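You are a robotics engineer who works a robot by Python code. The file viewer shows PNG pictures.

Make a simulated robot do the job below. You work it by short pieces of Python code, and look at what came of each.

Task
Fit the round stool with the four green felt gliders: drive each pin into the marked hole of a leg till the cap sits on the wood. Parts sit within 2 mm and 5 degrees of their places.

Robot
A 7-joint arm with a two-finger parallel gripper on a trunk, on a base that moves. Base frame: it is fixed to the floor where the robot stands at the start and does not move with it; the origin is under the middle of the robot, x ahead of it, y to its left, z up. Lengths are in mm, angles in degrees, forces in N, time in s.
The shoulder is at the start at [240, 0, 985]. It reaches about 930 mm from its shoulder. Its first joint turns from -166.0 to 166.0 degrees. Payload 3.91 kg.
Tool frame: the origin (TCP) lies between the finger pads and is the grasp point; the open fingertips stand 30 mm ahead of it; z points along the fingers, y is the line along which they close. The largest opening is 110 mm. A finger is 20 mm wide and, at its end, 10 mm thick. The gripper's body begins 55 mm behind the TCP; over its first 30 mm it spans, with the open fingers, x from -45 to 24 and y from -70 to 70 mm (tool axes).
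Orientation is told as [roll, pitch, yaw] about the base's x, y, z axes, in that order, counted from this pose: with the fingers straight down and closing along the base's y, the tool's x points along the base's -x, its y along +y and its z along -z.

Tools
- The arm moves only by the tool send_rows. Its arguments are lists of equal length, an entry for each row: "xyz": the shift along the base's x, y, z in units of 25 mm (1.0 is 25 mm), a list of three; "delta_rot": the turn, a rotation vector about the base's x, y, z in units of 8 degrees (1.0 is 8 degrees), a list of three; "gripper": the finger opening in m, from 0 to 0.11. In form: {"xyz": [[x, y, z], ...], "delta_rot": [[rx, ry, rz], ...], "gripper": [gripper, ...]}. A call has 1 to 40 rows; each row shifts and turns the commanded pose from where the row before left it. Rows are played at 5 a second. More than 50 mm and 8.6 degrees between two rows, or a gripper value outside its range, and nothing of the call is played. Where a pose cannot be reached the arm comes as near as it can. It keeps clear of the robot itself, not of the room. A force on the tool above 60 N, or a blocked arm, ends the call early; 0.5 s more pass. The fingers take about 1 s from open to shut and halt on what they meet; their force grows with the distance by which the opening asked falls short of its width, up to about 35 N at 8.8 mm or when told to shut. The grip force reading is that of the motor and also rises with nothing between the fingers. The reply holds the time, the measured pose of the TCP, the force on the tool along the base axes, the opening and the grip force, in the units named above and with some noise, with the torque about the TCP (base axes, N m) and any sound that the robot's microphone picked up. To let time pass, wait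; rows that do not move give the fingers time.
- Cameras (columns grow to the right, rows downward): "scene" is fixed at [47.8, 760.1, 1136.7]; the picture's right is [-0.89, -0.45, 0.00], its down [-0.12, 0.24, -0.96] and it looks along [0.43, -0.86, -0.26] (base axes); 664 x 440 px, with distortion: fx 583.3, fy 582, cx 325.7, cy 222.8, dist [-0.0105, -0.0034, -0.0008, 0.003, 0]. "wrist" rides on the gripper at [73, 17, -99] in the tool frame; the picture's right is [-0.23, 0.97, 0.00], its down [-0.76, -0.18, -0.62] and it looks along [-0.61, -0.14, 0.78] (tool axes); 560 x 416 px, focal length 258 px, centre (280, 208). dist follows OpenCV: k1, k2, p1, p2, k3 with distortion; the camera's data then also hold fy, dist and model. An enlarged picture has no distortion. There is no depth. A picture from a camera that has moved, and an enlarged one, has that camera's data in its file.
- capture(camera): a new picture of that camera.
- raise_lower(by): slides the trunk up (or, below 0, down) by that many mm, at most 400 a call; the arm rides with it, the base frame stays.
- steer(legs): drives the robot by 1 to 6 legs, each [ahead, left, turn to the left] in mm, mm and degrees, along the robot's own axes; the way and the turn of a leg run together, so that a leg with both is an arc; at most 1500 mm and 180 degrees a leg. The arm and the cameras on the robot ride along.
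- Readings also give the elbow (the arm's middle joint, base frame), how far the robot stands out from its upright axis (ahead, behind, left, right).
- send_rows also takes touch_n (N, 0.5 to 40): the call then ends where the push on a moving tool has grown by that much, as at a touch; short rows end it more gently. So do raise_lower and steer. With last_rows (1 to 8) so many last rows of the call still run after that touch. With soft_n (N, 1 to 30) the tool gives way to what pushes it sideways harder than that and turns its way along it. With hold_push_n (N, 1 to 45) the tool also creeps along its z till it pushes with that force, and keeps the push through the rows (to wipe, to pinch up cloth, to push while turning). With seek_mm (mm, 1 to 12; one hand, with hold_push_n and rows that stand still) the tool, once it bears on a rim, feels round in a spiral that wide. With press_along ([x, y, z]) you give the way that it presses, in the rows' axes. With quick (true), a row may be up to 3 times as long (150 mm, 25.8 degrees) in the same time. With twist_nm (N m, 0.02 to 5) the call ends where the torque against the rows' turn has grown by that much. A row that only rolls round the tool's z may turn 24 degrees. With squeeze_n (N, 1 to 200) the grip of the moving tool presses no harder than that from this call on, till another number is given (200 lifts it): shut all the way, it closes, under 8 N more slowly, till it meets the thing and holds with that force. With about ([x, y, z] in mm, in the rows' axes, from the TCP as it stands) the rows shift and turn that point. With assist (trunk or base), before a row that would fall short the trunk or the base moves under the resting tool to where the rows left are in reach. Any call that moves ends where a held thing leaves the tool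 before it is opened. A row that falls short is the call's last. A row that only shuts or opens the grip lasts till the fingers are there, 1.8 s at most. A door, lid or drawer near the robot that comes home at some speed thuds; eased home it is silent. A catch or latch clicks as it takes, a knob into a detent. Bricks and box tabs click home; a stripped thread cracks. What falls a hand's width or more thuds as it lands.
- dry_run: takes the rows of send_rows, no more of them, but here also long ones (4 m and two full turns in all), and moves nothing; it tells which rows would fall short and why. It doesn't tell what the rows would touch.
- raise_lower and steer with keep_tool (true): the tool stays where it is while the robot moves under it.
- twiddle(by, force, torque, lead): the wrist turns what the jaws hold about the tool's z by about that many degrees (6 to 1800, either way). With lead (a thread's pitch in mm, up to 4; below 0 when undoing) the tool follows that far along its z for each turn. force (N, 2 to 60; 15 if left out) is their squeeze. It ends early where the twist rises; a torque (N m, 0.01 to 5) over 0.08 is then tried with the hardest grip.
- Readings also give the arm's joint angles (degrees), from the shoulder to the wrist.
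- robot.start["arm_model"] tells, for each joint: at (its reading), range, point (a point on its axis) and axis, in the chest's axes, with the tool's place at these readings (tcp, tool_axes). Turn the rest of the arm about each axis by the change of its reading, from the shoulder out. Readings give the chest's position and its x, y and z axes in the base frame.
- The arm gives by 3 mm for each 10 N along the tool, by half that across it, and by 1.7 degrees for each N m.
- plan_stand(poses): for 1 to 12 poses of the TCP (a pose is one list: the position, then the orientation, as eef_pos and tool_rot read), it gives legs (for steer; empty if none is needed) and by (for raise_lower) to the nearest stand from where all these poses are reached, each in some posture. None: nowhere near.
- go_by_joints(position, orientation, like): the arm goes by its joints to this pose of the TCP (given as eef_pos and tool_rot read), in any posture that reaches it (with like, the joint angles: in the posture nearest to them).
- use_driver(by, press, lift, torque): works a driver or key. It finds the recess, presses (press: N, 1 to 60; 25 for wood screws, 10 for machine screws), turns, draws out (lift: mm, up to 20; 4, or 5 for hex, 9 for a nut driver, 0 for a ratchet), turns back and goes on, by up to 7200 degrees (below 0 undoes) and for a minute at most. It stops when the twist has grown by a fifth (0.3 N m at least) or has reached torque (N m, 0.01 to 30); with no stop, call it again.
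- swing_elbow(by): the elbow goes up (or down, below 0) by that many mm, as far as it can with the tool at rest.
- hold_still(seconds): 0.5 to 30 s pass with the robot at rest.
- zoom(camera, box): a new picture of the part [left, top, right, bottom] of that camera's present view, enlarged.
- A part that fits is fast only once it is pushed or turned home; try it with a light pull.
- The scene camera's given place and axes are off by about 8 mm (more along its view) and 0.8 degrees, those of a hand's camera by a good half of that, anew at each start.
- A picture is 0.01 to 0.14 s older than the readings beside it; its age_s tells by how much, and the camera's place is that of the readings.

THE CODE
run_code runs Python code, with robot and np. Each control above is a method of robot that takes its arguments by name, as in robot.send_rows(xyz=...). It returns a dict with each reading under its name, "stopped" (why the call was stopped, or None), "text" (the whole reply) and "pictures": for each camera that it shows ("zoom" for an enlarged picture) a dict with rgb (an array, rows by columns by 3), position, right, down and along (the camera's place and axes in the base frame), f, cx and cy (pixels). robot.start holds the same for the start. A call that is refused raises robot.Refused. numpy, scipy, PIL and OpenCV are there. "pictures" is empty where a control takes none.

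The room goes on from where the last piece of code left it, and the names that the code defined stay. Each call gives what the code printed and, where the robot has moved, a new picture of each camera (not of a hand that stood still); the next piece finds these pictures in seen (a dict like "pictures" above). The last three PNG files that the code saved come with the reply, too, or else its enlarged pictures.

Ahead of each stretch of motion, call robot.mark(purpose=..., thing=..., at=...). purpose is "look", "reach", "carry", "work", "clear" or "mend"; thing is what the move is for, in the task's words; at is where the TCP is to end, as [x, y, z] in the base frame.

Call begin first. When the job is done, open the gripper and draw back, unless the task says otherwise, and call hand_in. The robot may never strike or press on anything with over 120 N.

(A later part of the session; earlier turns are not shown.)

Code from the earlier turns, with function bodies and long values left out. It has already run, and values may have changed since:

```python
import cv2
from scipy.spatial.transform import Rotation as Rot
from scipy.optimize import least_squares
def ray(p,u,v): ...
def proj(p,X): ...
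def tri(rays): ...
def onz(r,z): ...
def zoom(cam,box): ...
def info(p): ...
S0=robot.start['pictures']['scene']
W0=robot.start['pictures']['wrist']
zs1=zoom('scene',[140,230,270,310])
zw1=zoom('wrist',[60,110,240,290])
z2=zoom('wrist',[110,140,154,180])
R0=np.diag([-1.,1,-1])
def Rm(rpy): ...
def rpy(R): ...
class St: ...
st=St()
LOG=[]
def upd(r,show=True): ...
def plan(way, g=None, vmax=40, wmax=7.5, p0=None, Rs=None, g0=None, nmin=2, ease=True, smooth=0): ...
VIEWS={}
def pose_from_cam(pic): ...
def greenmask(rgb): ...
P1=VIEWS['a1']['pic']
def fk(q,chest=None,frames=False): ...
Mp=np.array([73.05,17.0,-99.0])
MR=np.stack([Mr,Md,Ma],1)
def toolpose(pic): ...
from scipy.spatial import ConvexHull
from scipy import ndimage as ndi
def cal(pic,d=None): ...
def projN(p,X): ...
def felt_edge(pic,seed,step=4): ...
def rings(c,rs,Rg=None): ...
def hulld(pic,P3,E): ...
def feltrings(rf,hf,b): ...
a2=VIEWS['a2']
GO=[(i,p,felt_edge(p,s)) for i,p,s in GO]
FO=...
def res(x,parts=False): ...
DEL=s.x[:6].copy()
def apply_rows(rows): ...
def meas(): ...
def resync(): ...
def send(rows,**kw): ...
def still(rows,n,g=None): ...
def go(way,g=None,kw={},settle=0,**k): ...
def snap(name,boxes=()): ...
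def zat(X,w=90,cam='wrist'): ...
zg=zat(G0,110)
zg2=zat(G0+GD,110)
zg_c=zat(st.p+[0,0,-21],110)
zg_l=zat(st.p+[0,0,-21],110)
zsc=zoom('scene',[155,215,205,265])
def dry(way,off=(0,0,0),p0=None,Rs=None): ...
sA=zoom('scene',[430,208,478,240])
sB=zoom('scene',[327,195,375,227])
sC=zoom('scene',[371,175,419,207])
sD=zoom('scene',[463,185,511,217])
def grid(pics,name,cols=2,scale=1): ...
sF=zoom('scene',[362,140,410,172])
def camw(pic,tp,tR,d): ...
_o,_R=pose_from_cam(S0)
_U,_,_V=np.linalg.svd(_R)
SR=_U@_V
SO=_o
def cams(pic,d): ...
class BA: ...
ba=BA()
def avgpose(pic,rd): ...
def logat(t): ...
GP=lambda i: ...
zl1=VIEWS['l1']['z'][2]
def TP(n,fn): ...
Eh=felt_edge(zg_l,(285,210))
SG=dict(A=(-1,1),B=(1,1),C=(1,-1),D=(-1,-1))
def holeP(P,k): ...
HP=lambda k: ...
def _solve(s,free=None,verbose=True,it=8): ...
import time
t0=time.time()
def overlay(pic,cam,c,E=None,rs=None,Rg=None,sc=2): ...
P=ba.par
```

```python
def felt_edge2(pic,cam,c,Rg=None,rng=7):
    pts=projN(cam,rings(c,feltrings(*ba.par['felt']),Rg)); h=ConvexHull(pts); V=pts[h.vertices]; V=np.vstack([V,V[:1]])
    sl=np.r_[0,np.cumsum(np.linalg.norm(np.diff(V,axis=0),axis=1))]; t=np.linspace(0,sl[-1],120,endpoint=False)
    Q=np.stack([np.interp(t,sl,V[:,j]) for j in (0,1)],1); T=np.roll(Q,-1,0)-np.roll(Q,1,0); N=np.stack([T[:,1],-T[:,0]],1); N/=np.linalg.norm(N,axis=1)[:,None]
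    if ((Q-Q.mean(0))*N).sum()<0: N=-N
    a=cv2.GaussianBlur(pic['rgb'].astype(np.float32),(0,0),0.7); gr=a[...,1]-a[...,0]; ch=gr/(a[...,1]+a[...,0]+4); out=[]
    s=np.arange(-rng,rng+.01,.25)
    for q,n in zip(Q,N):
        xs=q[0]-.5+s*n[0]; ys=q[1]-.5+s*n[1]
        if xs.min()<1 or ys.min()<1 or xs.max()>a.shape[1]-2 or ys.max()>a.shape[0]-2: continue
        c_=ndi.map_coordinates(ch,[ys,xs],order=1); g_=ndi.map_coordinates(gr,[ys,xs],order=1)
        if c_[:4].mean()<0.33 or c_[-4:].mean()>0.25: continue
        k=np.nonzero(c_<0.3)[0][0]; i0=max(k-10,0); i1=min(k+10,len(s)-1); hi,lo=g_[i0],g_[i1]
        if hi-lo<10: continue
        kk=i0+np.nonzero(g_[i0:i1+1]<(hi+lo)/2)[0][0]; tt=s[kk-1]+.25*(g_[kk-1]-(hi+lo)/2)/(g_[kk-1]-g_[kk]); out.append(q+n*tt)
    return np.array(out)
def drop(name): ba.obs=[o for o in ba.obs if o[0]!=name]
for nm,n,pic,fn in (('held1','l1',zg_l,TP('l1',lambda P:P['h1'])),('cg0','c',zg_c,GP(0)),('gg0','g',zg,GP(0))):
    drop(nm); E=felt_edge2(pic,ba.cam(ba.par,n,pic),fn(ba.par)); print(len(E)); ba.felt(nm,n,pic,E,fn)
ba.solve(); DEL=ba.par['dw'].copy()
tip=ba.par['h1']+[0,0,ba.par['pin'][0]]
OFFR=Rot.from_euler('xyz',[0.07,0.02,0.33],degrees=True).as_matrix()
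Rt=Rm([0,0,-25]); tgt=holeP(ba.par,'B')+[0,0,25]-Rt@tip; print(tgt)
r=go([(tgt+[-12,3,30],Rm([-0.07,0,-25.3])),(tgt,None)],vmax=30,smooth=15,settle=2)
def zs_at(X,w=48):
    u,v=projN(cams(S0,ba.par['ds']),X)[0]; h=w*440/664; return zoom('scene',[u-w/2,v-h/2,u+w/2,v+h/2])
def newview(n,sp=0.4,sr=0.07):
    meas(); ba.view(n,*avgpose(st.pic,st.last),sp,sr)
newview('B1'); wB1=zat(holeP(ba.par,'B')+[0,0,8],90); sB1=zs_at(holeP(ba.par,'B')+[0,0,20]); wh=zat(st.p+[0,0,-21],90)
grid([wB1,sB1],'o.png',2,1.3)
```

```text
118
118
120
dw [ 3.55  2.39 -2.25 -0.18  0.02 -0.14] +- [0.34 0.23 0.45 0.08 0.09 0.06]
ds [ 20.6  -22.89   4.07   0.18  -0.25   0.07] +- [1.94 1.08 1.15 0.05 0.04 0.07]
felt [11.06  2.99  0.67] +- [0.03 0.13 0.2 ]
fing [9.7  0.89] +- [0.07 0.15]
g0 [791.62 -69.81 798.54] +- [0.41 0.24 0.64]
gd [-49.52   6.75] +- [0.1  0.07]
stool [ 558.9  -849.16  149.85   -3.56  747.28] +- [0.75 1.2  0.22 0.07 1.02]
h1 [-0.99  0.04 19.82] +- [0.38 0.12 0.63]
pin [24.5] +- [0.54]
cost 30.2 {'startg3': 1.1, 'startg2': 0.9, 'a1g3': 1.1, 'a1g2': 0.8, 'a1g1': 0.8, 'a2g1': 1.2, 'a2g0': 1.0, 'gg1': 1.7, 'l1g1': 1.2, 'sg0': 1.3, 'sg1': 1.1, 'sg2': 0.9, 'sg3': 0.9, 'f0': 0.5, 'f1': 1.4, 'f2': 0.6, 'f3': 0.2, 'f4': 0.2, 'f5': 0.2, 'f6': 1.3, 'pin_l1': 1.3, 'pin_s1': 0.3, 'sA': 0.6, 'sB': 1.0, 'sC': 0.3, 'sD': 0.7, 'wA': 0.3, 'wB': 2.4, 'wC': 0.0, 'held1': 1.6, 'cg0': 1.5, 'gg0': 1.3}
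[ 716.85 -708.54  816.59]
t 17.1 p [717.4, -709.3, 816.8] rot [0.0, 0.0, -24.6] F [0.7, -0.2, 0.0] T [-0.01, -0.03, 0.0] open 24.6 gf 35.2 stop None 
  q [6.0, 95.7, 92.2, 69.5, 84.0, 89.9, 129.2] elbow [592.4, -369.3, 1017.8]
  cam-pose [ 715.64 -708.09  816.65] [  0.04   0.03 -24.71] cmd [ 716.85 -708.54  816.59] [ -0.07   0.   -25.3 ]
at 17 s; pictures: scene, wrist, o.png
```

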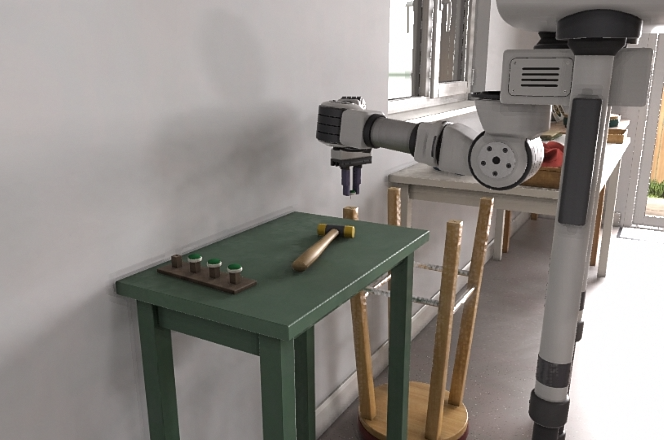

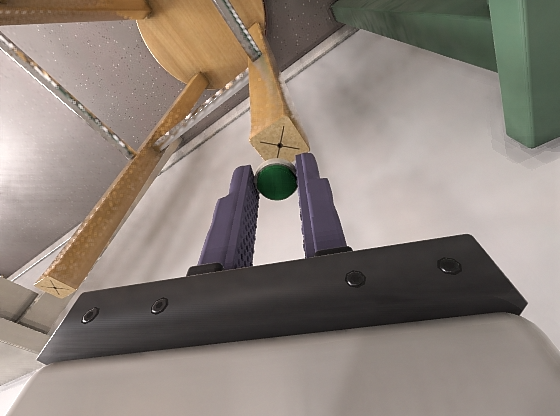

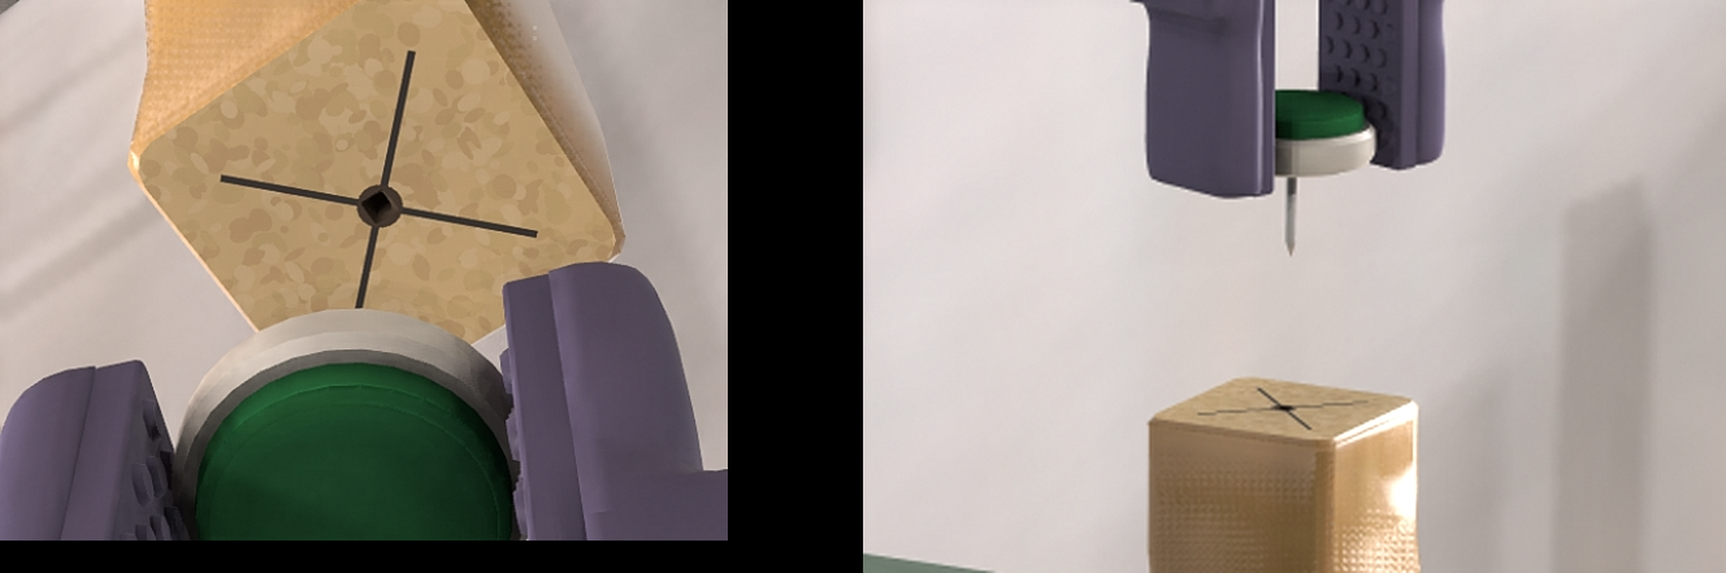

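```python
ba.point('wB1','B1',wB1,(380/1.3+.3,206/1.3+.3),HP('B'),0.08)
ba.point('pinB1','scene',sB1,((1291-863.2)/1.3+.3,257/1.3+.3),TP('B1',lambda P:P['h1']+[0,0,P['pin'][0]]),0.05)
ba.point('sB1','scene',sB1,((1284-863.2)/1.3+.3,408/1.3+.3),HP('B'),0.05)
fn=TP('B1',lambda P:P['h1']); ba.felt('heldB1','B1',wh,felt_edge2(wh,ba.cam(ba.par,'B1',wh),fn(ba.par)),fn)
ba.solve(); P=ba.par
tipw=TP('B1',lambda P:P['h1']+[0,0,P['pin'][0]])(P); errB=holeP(P,'B')-tipw; print(errB, P['v_B1'])
for uv in ((411,52),(221,178),(537,234)): print(onz(ray(ba.cam(P,'B1',wB1),uv[0]/1.3,uv[1]/1.3),P['stool'][4])-holeP(P,'B'))
```

```text
dw [ 3.52  2.31 -2.19 -0.2   0.02 -0.15] +- [0.33 0.21 0.45 0.07 0.08 0.05]
ds [ 20.2  -22.45   3.67   0.12  -0.24   0.08] +- [1.84 1.02 1.06 0.04 0.04 0.06]
felt [11.05  3.01  0.68] +- [0.03 0.13 0.19]
fing [9.7  0.87] +- [0.07 0.15]
g0 [791.54 -69.75 798.77] +- [0.4  0.23 0.62]
gd [-49.49   6.74] +- [0.1  0.06]
stool [ 558.4  -847.11  149.86   -3.55  748.86] +- [0.46 0.55 0.17 0.06 0.73]
h1 [-0.95  0.04 19.73] +- [0.35 0.1  0.59]
pin [24.21] +- [0.42]
cost 36.3 {'startg3': 1.1, 'startg2': 1.0, 'a1g3': 1.0, 'a1g2': 0.7, 'a1g1': 0.8, 'a2g1': 1.2, 'a2g0': 1.0, 'gg1': 1.7, 'l1g1': 1.3, 'sg0': 1.2, 'sg1': 1.1, 'sg2': 0.9, 'sg3': 0.8, 'f0': 0.6, 'f1': 1.4, 'f2': 0.6, 'f3': 0.3, 'f4': 0.2, 'f5': 0.2, 'f6': 1.3, 'pin_l1': 1.5, 'pin_s1': 0.8, 'sA': 0.6, 'sB': 1.1, 'sC': 0.5, 'sD': 0.5, 'wA': 0.3, 'wB': 3.7, 'wC': 0.1, 'held1': 1.6, 'cg0': 1.4, 'gg0': 1.3, 'wB1': 0.3, 'pinB1': 0.7, 'sB1': 0.2, 'heldB1': 1.3}
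[ -0.01   2.48 -23.74] [-0.12 -0.25 -0.18 -0.01  0.02  0.  ]
[-9.29 10.38  0.  ]
[-10.46  -9.26   0.  ]
[10.48  9.3   0.  ]
at 17 s; pictures: none, as the robot has not moved
```

```python
r=go([(st.cp+[0,2.45,-12],None),(st.cp+[0,2.45,-20.7],None)],vmax=8,smooth=8,settle=1)
newview('B2'); wB2=zat(holeP(ba.par,'B')+[0,0,8],90); sB2=zs_at(holeP(ba.par,'B')+[0,0,10])
grid([wB2,sB2],'o.png',2,1.3)
```

```text
t 18.4 p [717.5, -707.0, 798.3] rot [0.1, 0.0, -24.6] F [-0.6, 0.2, 0.8] T [-0.01, 0.01, 0.03] open 24.6 gf 34.9 stop None 
  q [5.6, 94.3, 93.2, 70.3, 85.0, 88.4, 128.9] elbow [593.8, -368.1, 1009.3]
  cam-pose [ 717.12 -706.7   796.76] [  0.06  -0.06 -24.68] cmd [ 716.85 -706.09  795.89] [ -0.07   0.   -25.3 ]
at 18 s; pictures: scene, wrist, o.png
```

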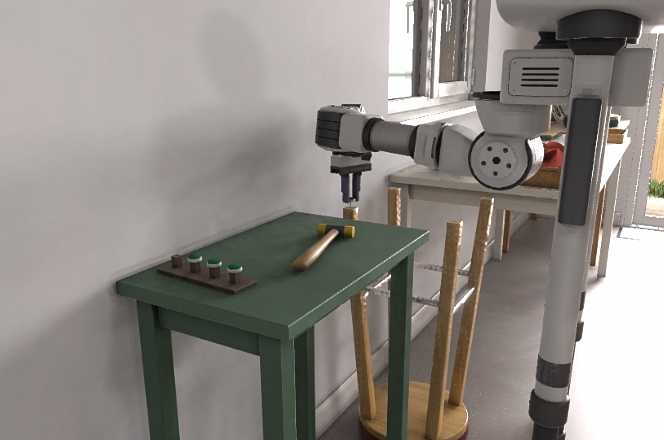

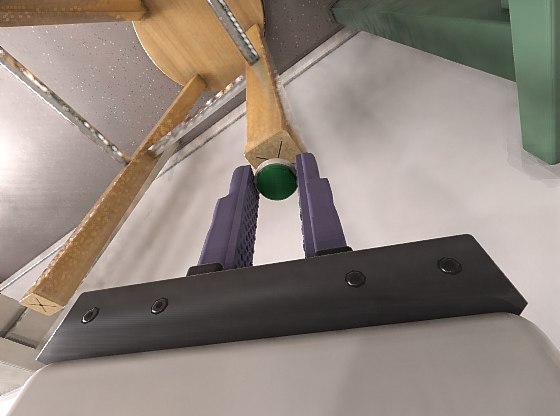

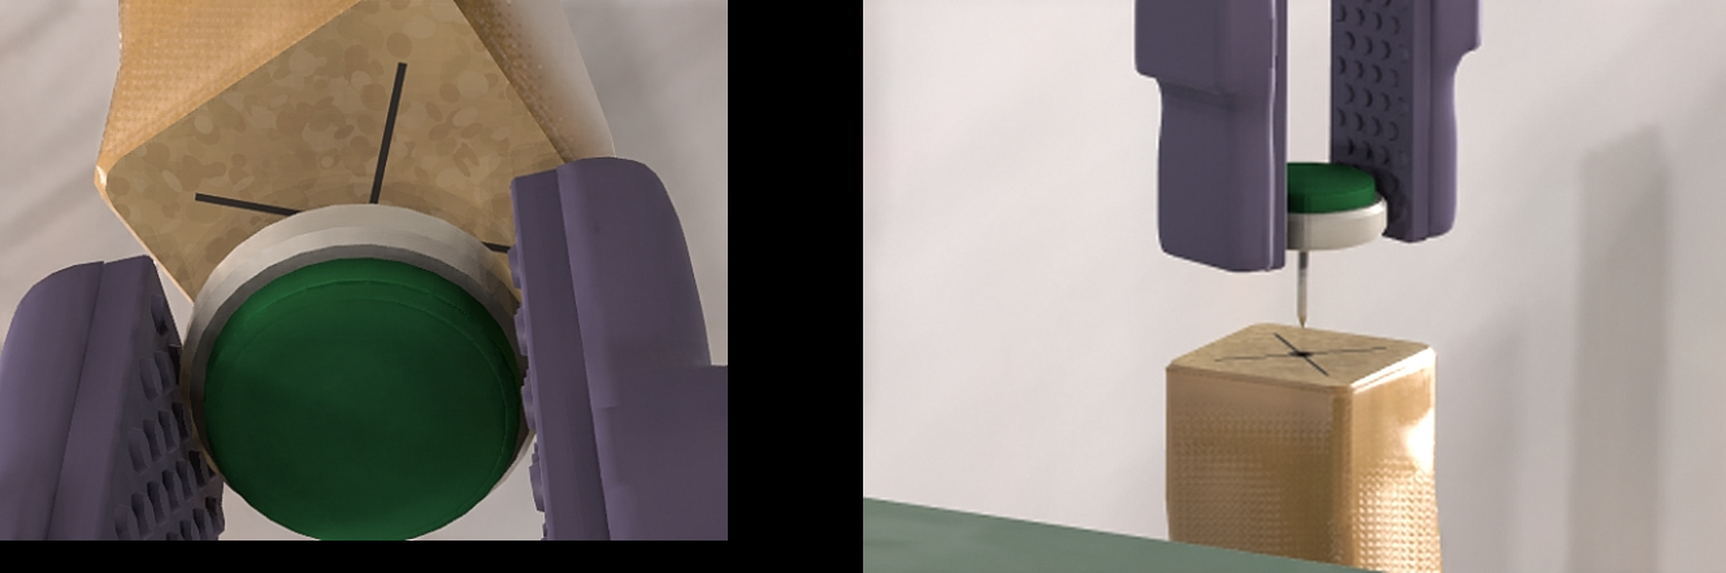

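```python
ba.var('arm',[14.0],[0.3])
def ARM(k,j):
    def f(P):
        a=np.radians(P['stool'][3]+45+90*j); return holeP(P,k)+P['arm'][0]*np.array([np.cos(a),np.sin(a),0])
    return f
def px(u,v,s=1.3,du=0): return ((u-du)/s+.3,v/s+.3)
for j,uv in ((1,(411,52)),(2,(221,178)),(3,(537,234))):
    jj={1:1,2:2,3:0}[j]; ba.point(f'aB1{jj}','B1',wB1,px(*uv),ARM('B',jj),0.1)
ba.point('aB21','B2',wB2,px(402,64),ARM('B',1),0.1); ba.point('aB22','B2',wB2,px(196,196),ARM('B',2),0.1)
ba.point('pinB2','scene',sB2,px(1302,329,du=863.2),TP('B2',lambda P:P['h1']+[0,0,P['pin'][0]]),0.06)
ba.point('sB2','scene',sB2,px(1302,354,du=863.2),HP('B'),0.05)
ba.solve(); P=ba.par
tipw=TP('B2',lambda P:P['h1']+[0,0,P['pin'][0]])(P); errB=holeP(P,'B')-tipw; print(errB, P['v_B2'])
```

```text
dw [ 3.61  2.36 -2.13 -0.18 -0.02 -0.16] +- [0.33 0.2  0.45 0.07 0.08 0.05]
ds [ 19.32 -22.51   3.4    0.1   -0.25   0.13] +- [1.78 1.   1.08 0.03 0.04 0.05]
felt [11.05  3.03  0.68] +- [0.03 0.12 0.19]
fing [9.7  0.87] +- [0.07 0.15]
g0 [791.6  -69.77 798.77] +- [0.4  0.23 0.62]
gd [-49.52   6.72] +- [0.09 0.06]
stool [ 558.85 -847.28  149.91   -3.51  749.2 ] +- [0.4  0.48 0.16 0.06 0.69]
h1 [-1.01  0.03 19.83] +- [0.34 0.1  0.58]
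pin [24.03] +- [0.38]
arm [13.93] +- [0.05]
cost 42.8 {'startg3': 1.2, 'startg2': 1.0, 'a1g3': 1.0, 'a1g2': 0.7, 'a1g1': 0.8, 'a2g1': 1.2, 'a2g0': 1.0, 'gg1': 1.7, 'l1g1': 1.3, 'sg0': 1.2, 'sg1': 1.1, 'sg2': 0.9, 'sg3': 0.8, 'f0': 0.6, 'f1': 1.5, 'f2': 0.7, 'f3': 0.4, 'f4': 0.2, 'f5': 0.1, 'f6': 1.4, 'pin_l1': 1.6, 'pin_s1': 1.0, 'sA': 0.7, 'sB': 1.1, 'sC': 0.6, 'sD': 0.6, 'wA': 0.2, 'wB': 3.8, 'wC': 0.2, 'held1': 1.6, 'cg0': 1.4, 'gg0': 1.3, 'wB1': 0.2, 'pinB1': 0.4, 'sB1': 0.3, 'heldB1': 1.4, 'aB11': 0.9, 'aB12': 0.2, 'aB10': 1.3, 'aB21': 0.3, 'aB22': 0.7, 'pinB2': 1.1, 'sB2': 0.6}
[ 0.12  0.33 -3.99] [-0.74  0.05 -0.48 -0.    0.02 -0.  ]
at 18 s; pictures: none, as the robot has not moved
```

```python
robot.mark(purpose='work',thing='green felt glider',at=[717,-706,785])
n=14
rows=dict(xyz=[[0.1/25,0.3/25,-1.5/25]]+[[0,0,-1.2/25]]*(n-1),delta_rot=[[0,0,0]]*n,gripper=[0.0]*n)
r=send(rows,touch_n=8); print(r['text'])
wB3=zat(holeP(ba.par,'B')+[0,0,8],90); sB3=zs_at(holeP(ba.par,'B')+[0,0,10])
grid([wB3,sB3],'o.png',2,1.3)
```

```text
t 21.3 p [718.4, -706.4, 789.2] rot [0.1, -0.1, -24.6] F [0.0, 0.2, 2.8] T [0.04, 0.01, -0.01] open 24.6 gf 35.6 stop stopped in row 12: the force on the tool changed by as much as was asked; the commanded pose now lies on the row's line, as far along as the tool got 
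  q [5.6, 93.6, 93.7, 70.4, 85.4, 87.8, 128.9] elbow [593.1, -367.2, 1005.0]
  cam-pose [ 716.28 -705.53  787.46] [  0.15  -0.01 -24.7 ] cmd [ 716.28 -705.53  787.46] [  0.15  -0.01 -24.7 ]
time: 21.3
eef_pos: [718.4, -706.4, 789.2]
tool_rot: [0.1, -0.1, -24.6]
contact_force: [0.0, 0.2, 2.8]
torque: [0.04, 0.01, -0.01]
opening: 24.6
gripper_force: 35.6
joint angles: [5.6, 93.6, 93.7, 70.4, 85.4, 87.8, 128.9]
elbow: [593.1, -367.2, 1005.0]
joints allow a turn about the tool's z of: [40.0, -300.0]
trunk travel left (down, up): [-500.0, 183.0]
robot x, y, heading: [-1.2, -295.0, 0.1]
stands out: [765.0, 340.0, 340.0, 471.0]
chest position: [138.9, -296.8, 985.4]
chest axes: [[1.0, -0.0001, 0.0002], [0.0001, 1.0, -0.0001], [-0.0002, 0.0001, 1.0]]
stopped in row 12: the force on the tool changed by as much as was asked; the commanded pose now lies on the row's line, as far along as the tool got
at 21 s; pictures: scene, wrist, o.png
```

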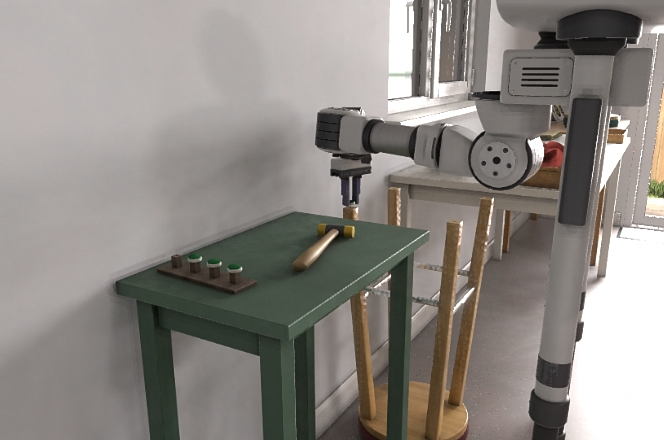

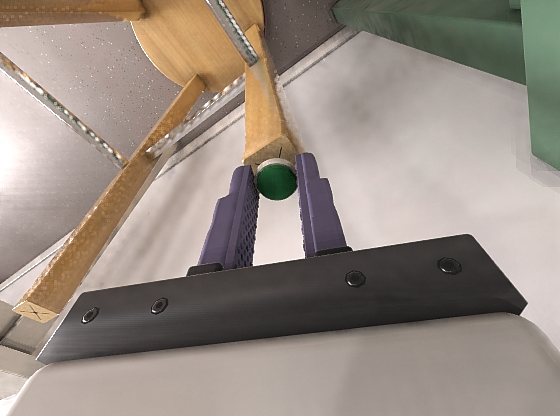

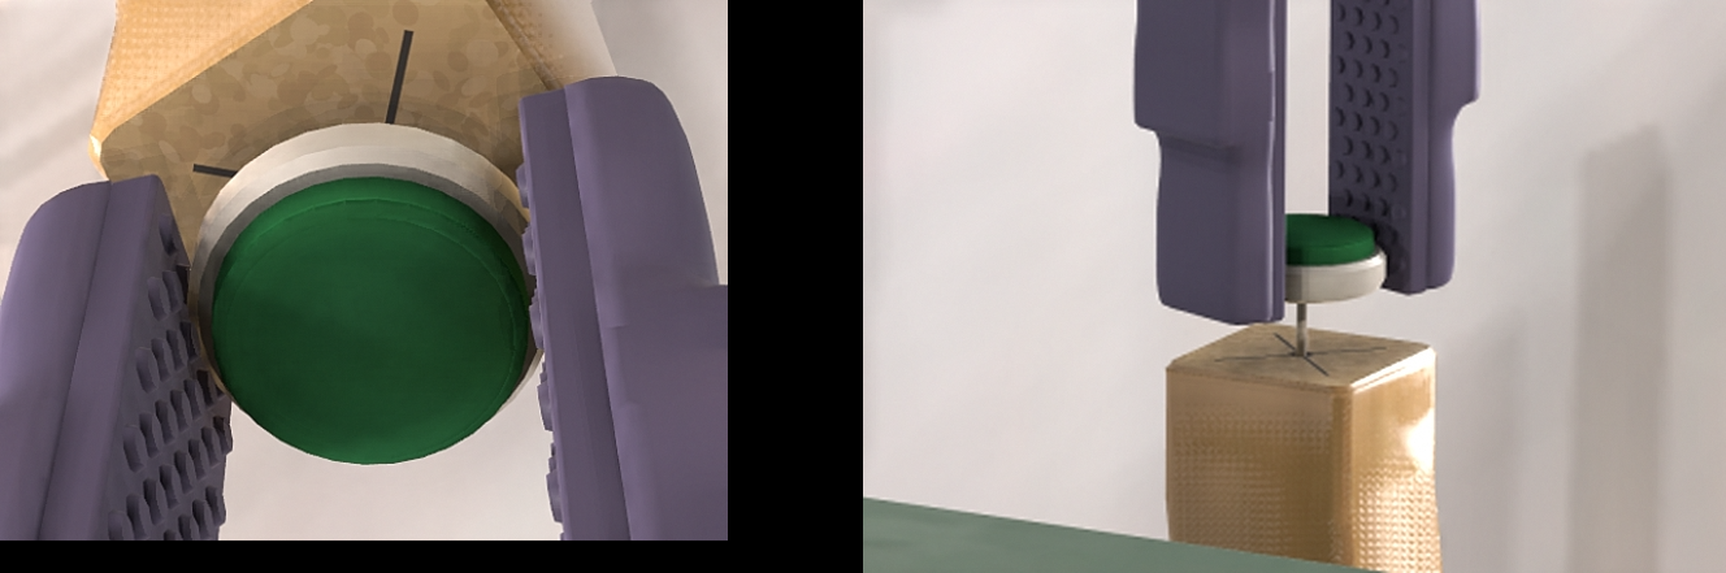

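```python
n=10
rows=dict(xyz=[[0,0,-1.6/25]]*n,delta_rot=[[0,0,0]]*n,gripper=[0.0]*n)
r=send(rows,touch_n=30); print(r['text'])
wB4=zat(holeP(ba.par,'B')+[0,0,8],90); sB4=zs_at(holeP(ba.par,'B')+[0,0,10])
grid([wB4,sB4],'o.png',2,1.3)
```

```text
t 23.5 p [716.8, -707.4, 783.9] rot [0.0, -0.4, -24.5] F [0.7, 2.6, 21.5] T [0.06, -0.03, 0.0] open 24.6 gf 35.4 stop None 
  q [5.6, 93.1, 94.0, 70.4, 85.9, 87.2, 128.8] elbow [594.0, -368.1, 1000.3]
  cam-pose [ 716.78 -706.5   784.82] [ -0.08  -0.31 -24.59] cmd [ 716.28 -705.53  771.46] [  0.15  -0.01 -24.7 ]
time: 23.5
eef_pos: [716.8, -707.4, 783.9]
tool_rot: [0.0, -0.4, -24.5]
contact_force: [0.7, 2.6, 21.5]
torque: [0.06, -0.03, 0.0]
opening: 24.6
gripper_force: 35.4
joint angles: [5.6, 93.1, 94.0, 70.4, 85.9, 87.2, 128.8]
elbow: [594.0, -368.1, 1000.3]
joints allow a turn about the tool's z of: [40.0, -300.0]
trunk travel left (down, up): [-500.0, 183.0]
robot x, y, heading: [-1.2, -294.9, 0.1]
stands out: [764.0, 340.0, 340.0, 471.0]
chest position: [139.5, -296.3, 986.5]
chest axes: [[1.0, 0.0, 0.0018], [0.0, 1.0, -0.0011], [-0.0018, 0.0011, 1.0]]
at 24 s; pictures: scene, wrist, o.png
```

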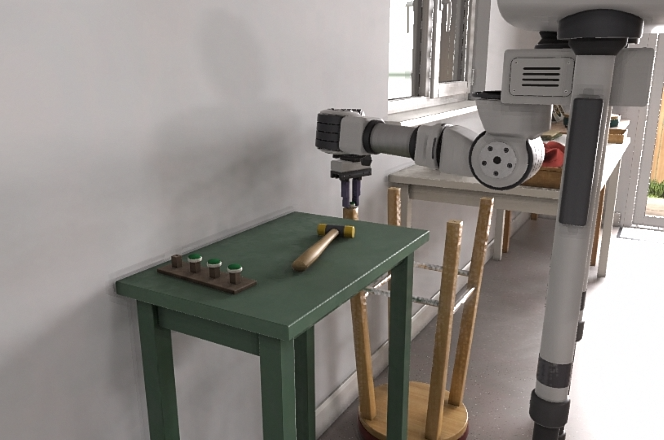

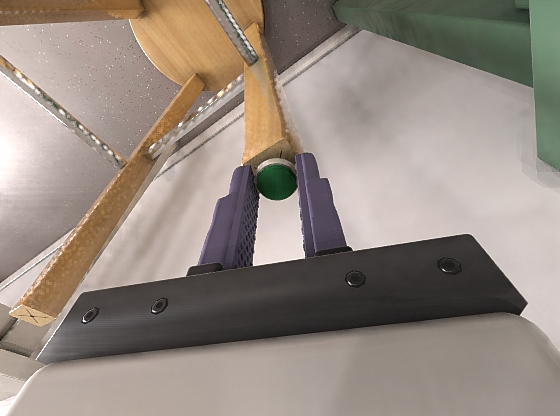

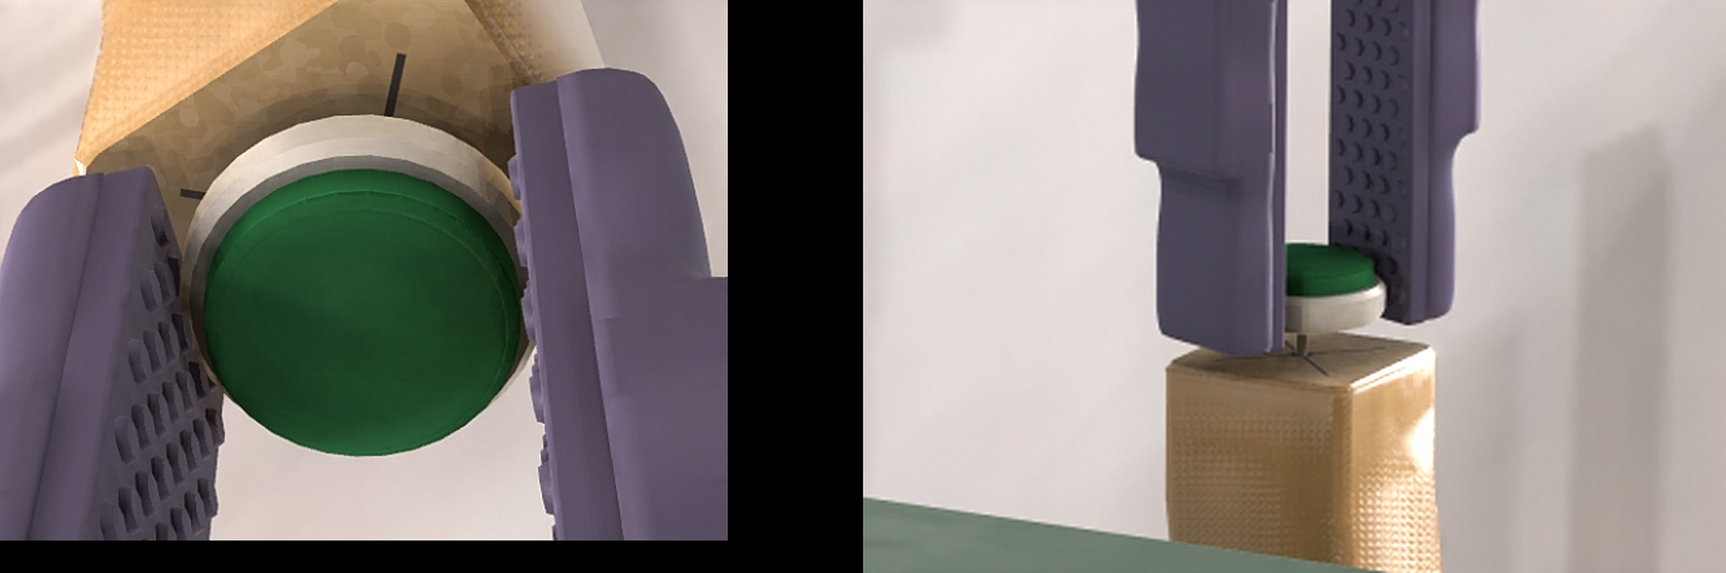

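```python
n=10
rows=dict(xyz=[[0,0,-1.6/25]]*n,delta_rot=[[0,0,0]]*n,gripper=[0.0]*n)
r=send(rows,touch_n=21); print(r['text'])
wB5=zat(holeP(ba.par,'B')+[0,0,8],90); sB5=zs_at(holeP(ba.par,'B')+[0,0,10])
grid([wB5,sB5],'o.png',2,1.3)
```

```text
t 25.7 p [717.2, -706.9, 780.4] rot [-0.1, -0.6, -25.0] F [3.4, 1.5, 41.8] T [0.24, -0.05, -0.06] open 24.6 gf 35.0 stop None 
  q [5.6, 92.7, 94.3, 70.3, 86.3, 86.6, 129.2] elbow [596.1, -366.3, 999.4]
  cam-pose [ 717.04 -706.92  778.6 ] [ -0.05  -0.53 -24.98] cmd [ 716.28 -705.53  755.46] [  0.15  -0.01 -24.7 ]
time: 25.7
eef_pos: [717.2, -706.9, 780.4]
tool_rot: [-0.1, -0.6, -25.0]
contact_force: [3.4, 1.5, 41.8]
torque: [0.24, -0.05, -0.06]
opening: 24.6
gripper_force: 35.0
joint angles: [5.6, 92.7, 94.3, 70.3, 86.3, 86.6, 129.2]
elbow: [596.1, -366.3, 999.4]
joints allow a turn about the tool's z of: [40.0, -300.0]
trunk travel left (down, up): [-500.0, 183.0]
robot x, y, heading: [-1.2, -295.0, 0.1]
stands out: [764.0, 340.0, 340.0, 471.0]
chest position: [137.5, -295.5, 985.0]
chest axes: [[1.0, -0.0001, 0.0033], [0.0001, 1.0, -0.002], [-0.0033, 0.002, 1.0]]
at 26 s; pictures: scene, wrist, o.png
```

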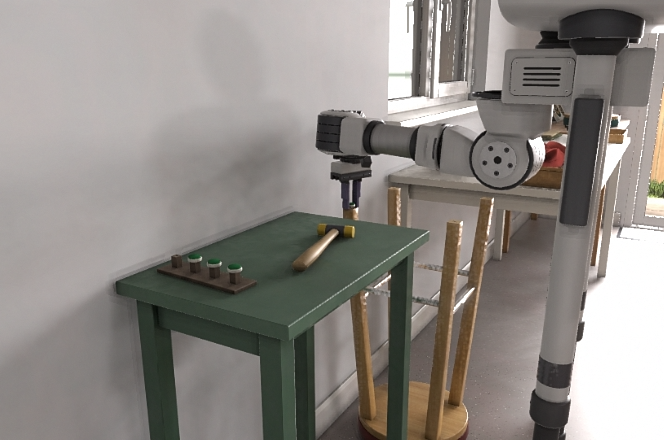

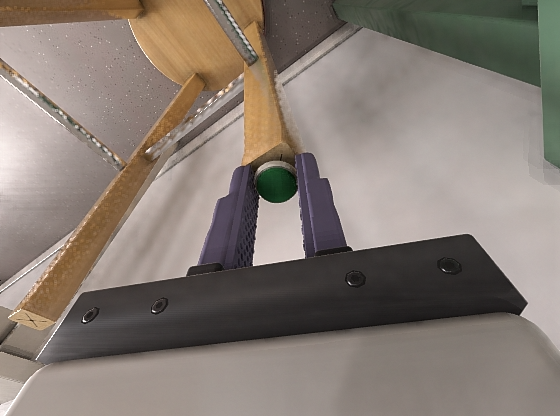

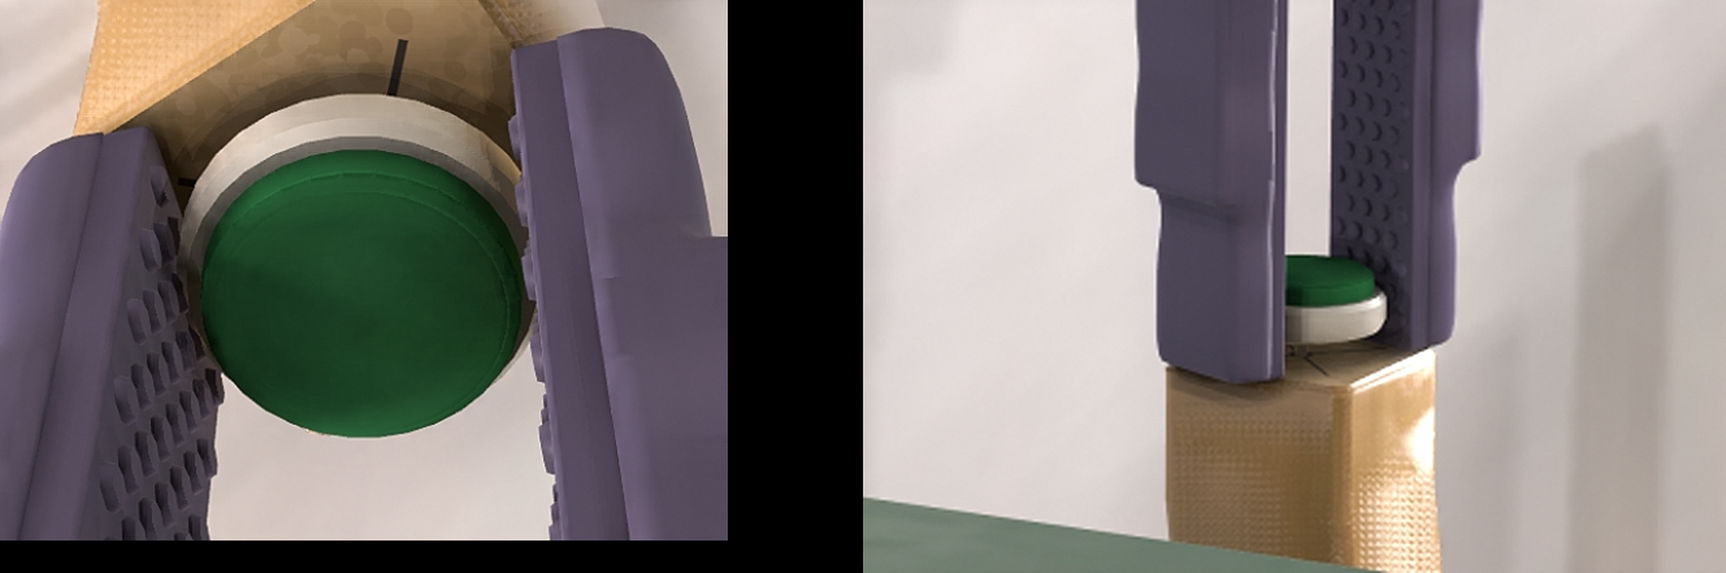

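```python
def rowsz(dzs,gs): return dict(xyz=[[0,0,d/25] for d in dzs],delta_rot=[[0,0,0]]*len(dzs),gripper=list(gs))
r=send(rowsz([6,9,6,1.5,0],[0]*5))
r=send(rowsz([0,5,8,6,0],[0.032,0.032,0.032,0.032,0.032]))
sB6=zs_at(holeP(ba.par,'B')+[0,0,10]); wB6=zat(holeP(ba.par,'B')+[0,0,12],90)
grid([wB6,sB6],'o.png',2,1.3)
```

```text
t 26.8 p [717.5, -707.1, 780.4] rot [0.0, 0.0, -25.1] F [0.0, 0.0, 0.7] T [0.01, -0.05, 0.03] open 24.6 gf 35.3 stop None 
  q [5.6, 93.0, 94.2, 70.4, 85.8, 87.1, 129.3] elbow [596.2, -366.2, 999.4]
  cam-pose [ 718.06 -705.94  779.08] [  0.13  -0.09 -25.  ] cmd [ 716.28 -705.53  777.96] [  0.15  -0.01 -24.7 ]
t 28.4 p [715.8, -706.6, 799.4] rot [-0.1, 0.1, -25.0] F [-0.2, -0.1, 0.1] T [0.03, 0.01, 0.0] open 32.3 gf 0.0 stop None 
  q [5.4, 94.5, 93.2, 70.6, 84.7, 88.5, 129.2] elbow [592.8, -364.1, 1011.8]
  cam-pose [ 715.77 -704.89  799.26] [ -0.05   0.04 -25.06] cmd [ 716.28 -705.53  796.96] [  0.15  -0.01 -24.7 ]
at 28 s; pictures: scene, wrist, o.png
```

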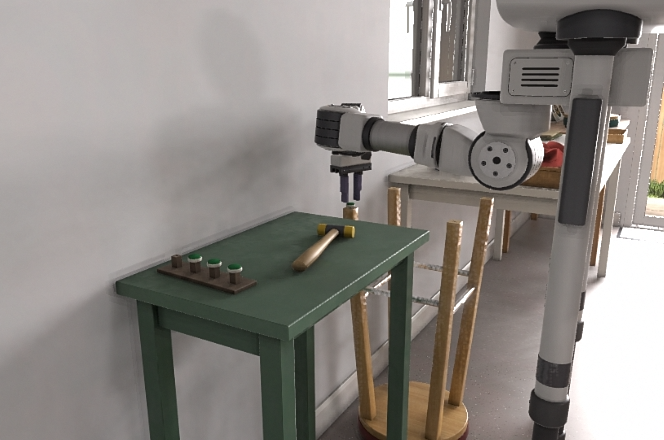

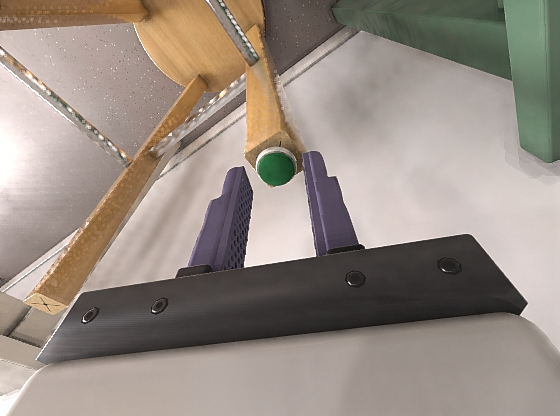

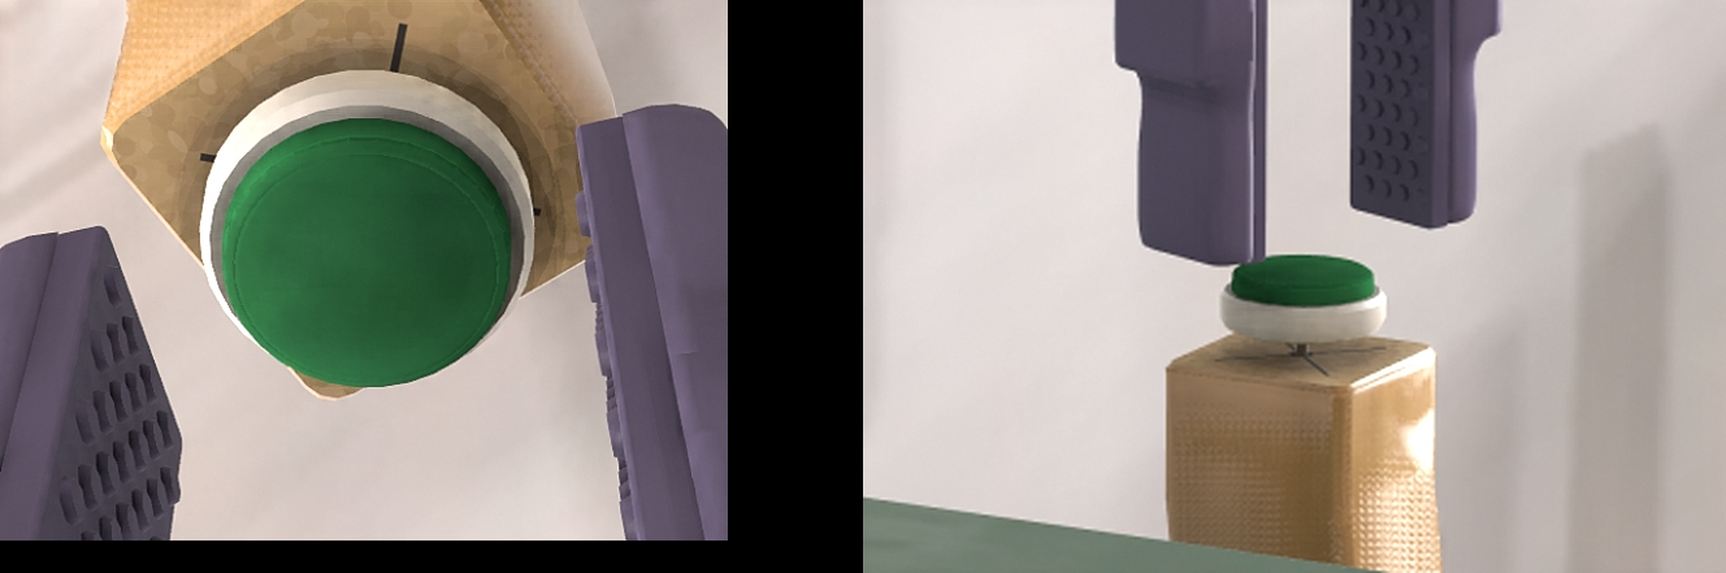

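```python
robot.mark(purpose='work',thing='green felt glider',at=[718,-706.5,787])
rows=rowsz([0,-3,-3]+[-3]*10,[0.0]*13); rows['xyz'][1][0]=1.6/25; rows['xyz'][1][1]=-0.8/25
r=send(rows,touch_n=40); print(r['text'])
sB7=zs_at(holeP(ba.par,'B')+[0,0,10]); wB7=zat(holeP(ba.par,'B')+[0,0,12],90)
grid([wB7,sB7],'o.png',2,1.3)
```

```text
t 31.6 p [717.8, -707.0, 792.9] rot [0.1, -0.1, -25.1] F [0.7, 0.6, 6.7] T [0.03, -0.04, -0.01] open 0.0 gf 24.4 stop stopped in row 11: the force on the tool changed by as much as was asked; the commanded pose now lies on the row's line, as far along as the tool got 
  q [6.0, 94.0, 93.6, 69.6, 85.1, 88.0, 129.7] elbow [594.8, -370.3, 1005.1]
  cam-pose [ 718.73 -707.73  791.93] [  0.01  -0.03 -25.04] cmd [ 718.73 -707.73  791.93] [  0.01  -0.03 -25.04]
time: 31.6
eef_pos: [717.8, -707.0, 792.9]
tool_rot: [0.1, -0.1, -25.1]
contact_force: [0.7, 0.6, 6.7]
torque: [0.03, -0.04, -0.01]
opening: 0.0
gripper_force: 24.4
joint angles: [6.0, 94.0, 93.6, 69.6, 85.1, 88.0, 129.7]
elbow: [594.8, -370.3, 1005.1]
joints allow a turn about the tool's z of: [40.0, -300.0]
trunk travel left (down, up): [-500.0, 182.0]
robot x, y, heading: [-1.2, -295.0, 0.1]
stands out: [766.0, 340.0, 340.0, 473.0]
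chest position: [139.8, -296.5, 984.6]
chest axes: [[1.0, -0.0002, 0.0006], [0.0002, 1.0, -0.0004], [-0.0006, 0.0004, 1.0]]
stopped in row 11: the force on the tool changed by as much as was asked; the commanded pose now lies on the row's line, as far along as the tool got
at 32 s; pictures: scene, wrist, o.png
```

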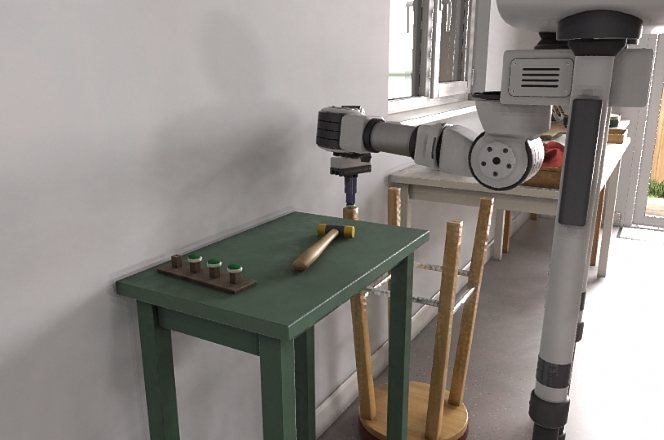

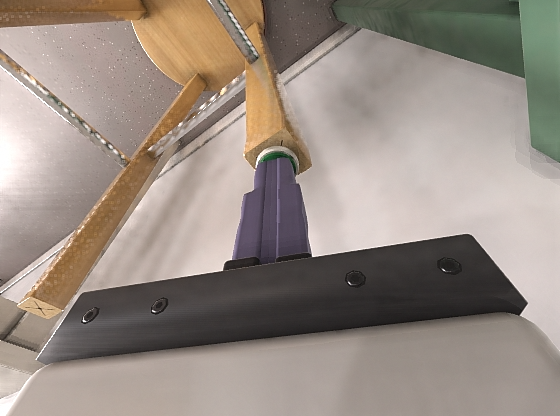

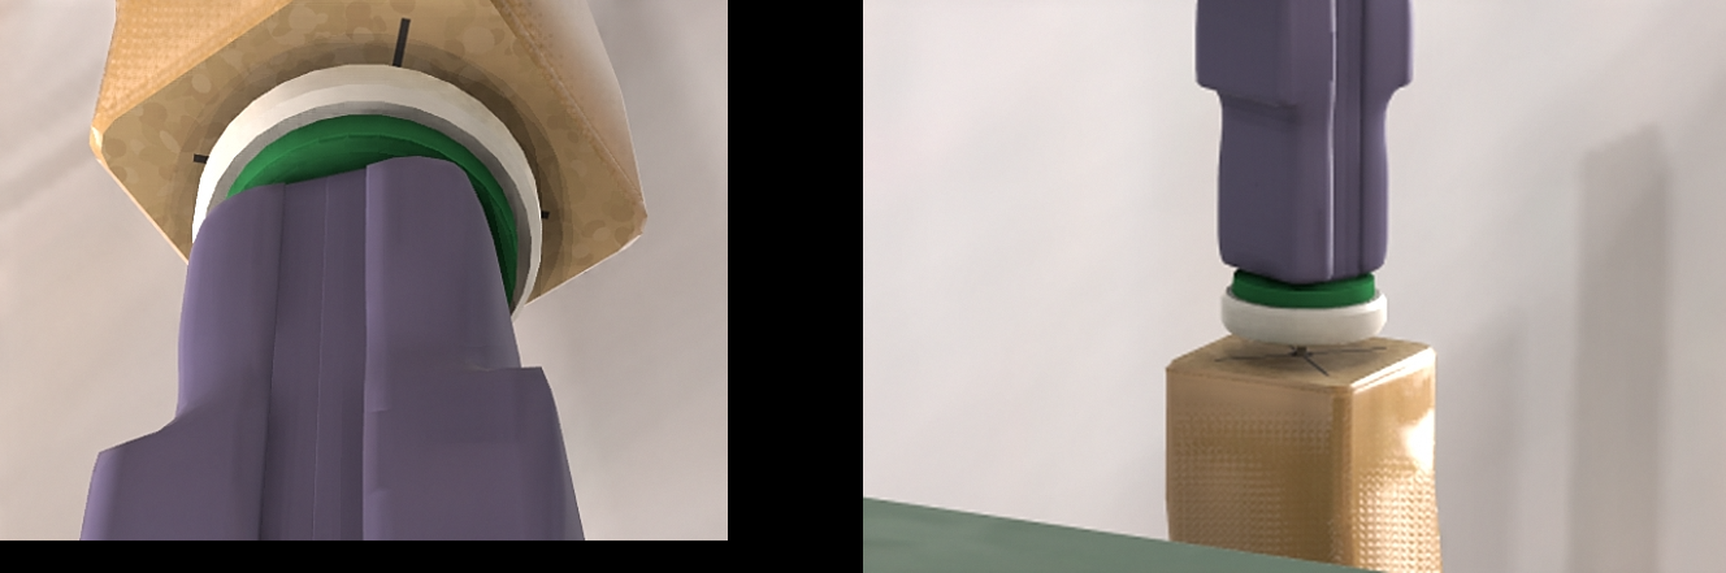

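```python
st.cp=np.array([718.2,-707.2,789.0]); st.cR=Rm([0.05,-0.03,-25.05])
G=lambda i: GP(i)(ba.par)
robot.mark(purpose='reach',thing='green felt glider',at=(G(1)+[0,0,20]).tolist())
rows=plan([(st.cp+[0,0,45],None),((712,-620,880),Rm([0,0,-20])),((732,-130,885),Rm([0,0,12])),(G(1)+[0,0,48],Rm([0,0,15]))],g=0.04,p0=st.cp,Rs=st.cR,vmax=45,smooth=22)
rows['gripper'][0]=rows['gripper'][1]=0.0
r=send(still(rows,2))
def fit_glider(pic,cam,c0,Rg=None):
    c=np.array(c0,float)
    for rng in (22,8,6):
        E=felt_edge2(pic,cam,c,Rg,rng)
        f=lambda c:hulld(cam,rings(c,feltrings(*ba.par['felt']),Rg),E)
        c=least_squares(lambda d:f(c+d-1),np.ones(3),loss='soft_l1',f_scale=0.5).x-1+c
    return c,E,float(np.sqrt(np.mean(f(c)**2)))
def curpose():
    meas(); return avgpose(st.pic,st.last)
def curcam(pic): return camw(pic,*curpose(),ba.par['dw'])
zz=zat(G(1),90); tp,tR=curpose(); c,E,e=fit_glider(zz,curcam(zz),G(1)); print(c,G(1),len(E),e,'tool',tp,rpy(tR))
grid([overlay(zz,curcam(zz),c,E,sc=1)],'o.png',1)
```

```text
t 35.8 p [740.6, -61.0, 848.6] rot [-0.3, -0.1, 15.2] F [-0.1, -0.1, 0.8] T [0.03, 0.0, 0.01] open 39.8 gf 0.1 stop None 
  q [-70.7, 96.0, 86.1, 90.3, 83.8, 93.6, 144.7] elbow [394.3, 30.1, 1020.2]
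  cam-pose [740.81 -60.66 846.89] [-0.16 -0.11 15.28] cmd [742.08 -63.05 846.77] [ 0.  0. 15.]
[741.84 -63.04 799.42] [742.08 -63.05 798.77] 120 0.3623710188373719 tool [740.7  -60.83 847.75] [-0.23 -0.11 15.24]
at 36 s; pictures: scene, wrist, o.png
```

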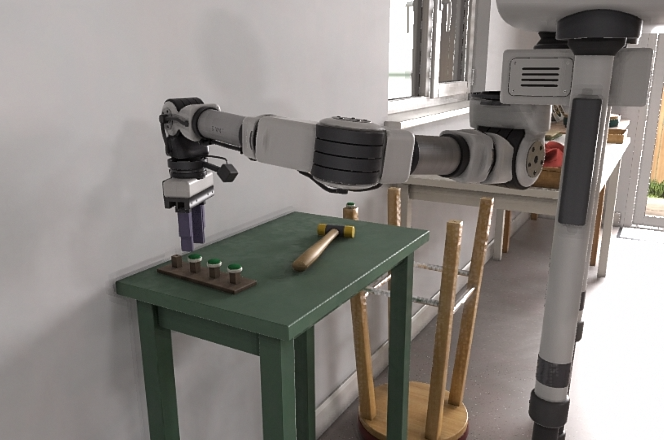

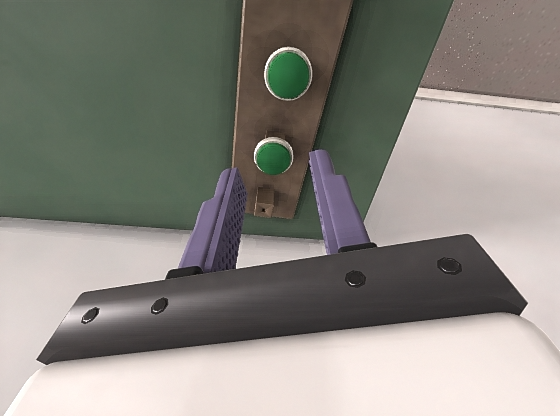

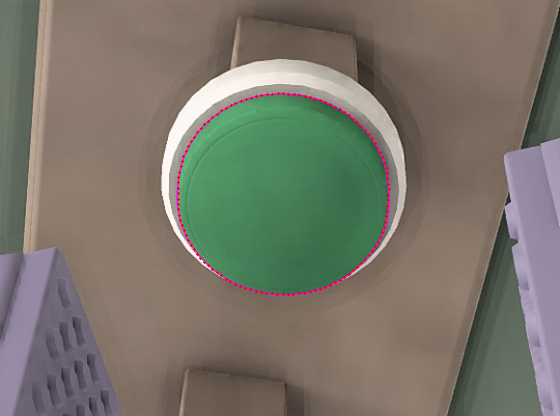

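```python
def grasp_glider(c,tp,tR,yaw):
    d=c+[0,0,20.0]-tp; dR=Rm([0,0,yaw])@tR.T
    rows=plan([(st.cp+d+[0,0,12],dR@st.cR),(st.cp+d+[0,0,-0.4],None)],p0=st.cp,Rs=st.cR,vmax=12,smooth=8)
    still(rows,1); still(rows,1,0.0); return send(rows)
def held_fit():
    z=zat(st.p+st.R@np.array([0,0,21]),90); cam=camw(z,np.zeros(3),R0,ba.par['dw'])
    c,E,e=fit_glider(z,cam,[0,0,-20]); print('held',R0.T@c,len(E),round(e,2)); return R0.T@c,z,overlay(z,cam,c,E,sc=1)
r=grasp_glider(c,tp,tR,15.2)
h,zh_,o1=held_fit(); grid([o1,zs_at(G(1),60)],'o.png')
```

```text
t 37.8 p [742.7, -64.0, 818.4] rot [0.3, -0.1, 15.2] F [-0.4, 0.5, 0.2] T [-0.01, -0.04, 0.01] open 24.4 gf 34.8 stop None 
  q [-70.2, 94.2, 88.5, 90.8, 86.0, 91.6, 144.0] elbow [393.8, 28.1, 1012.5]
  cam-pose [744.07 -63.67 818.33] [ 0.27 -0.09 15.2 ] cmd [743.22 -65.25 818.05] [ 0.23  0.11 14.96]
held [ 0.96  0.09 19.41] 118 0.5
at 38 s; pictures: scene, wrist, o.png
```

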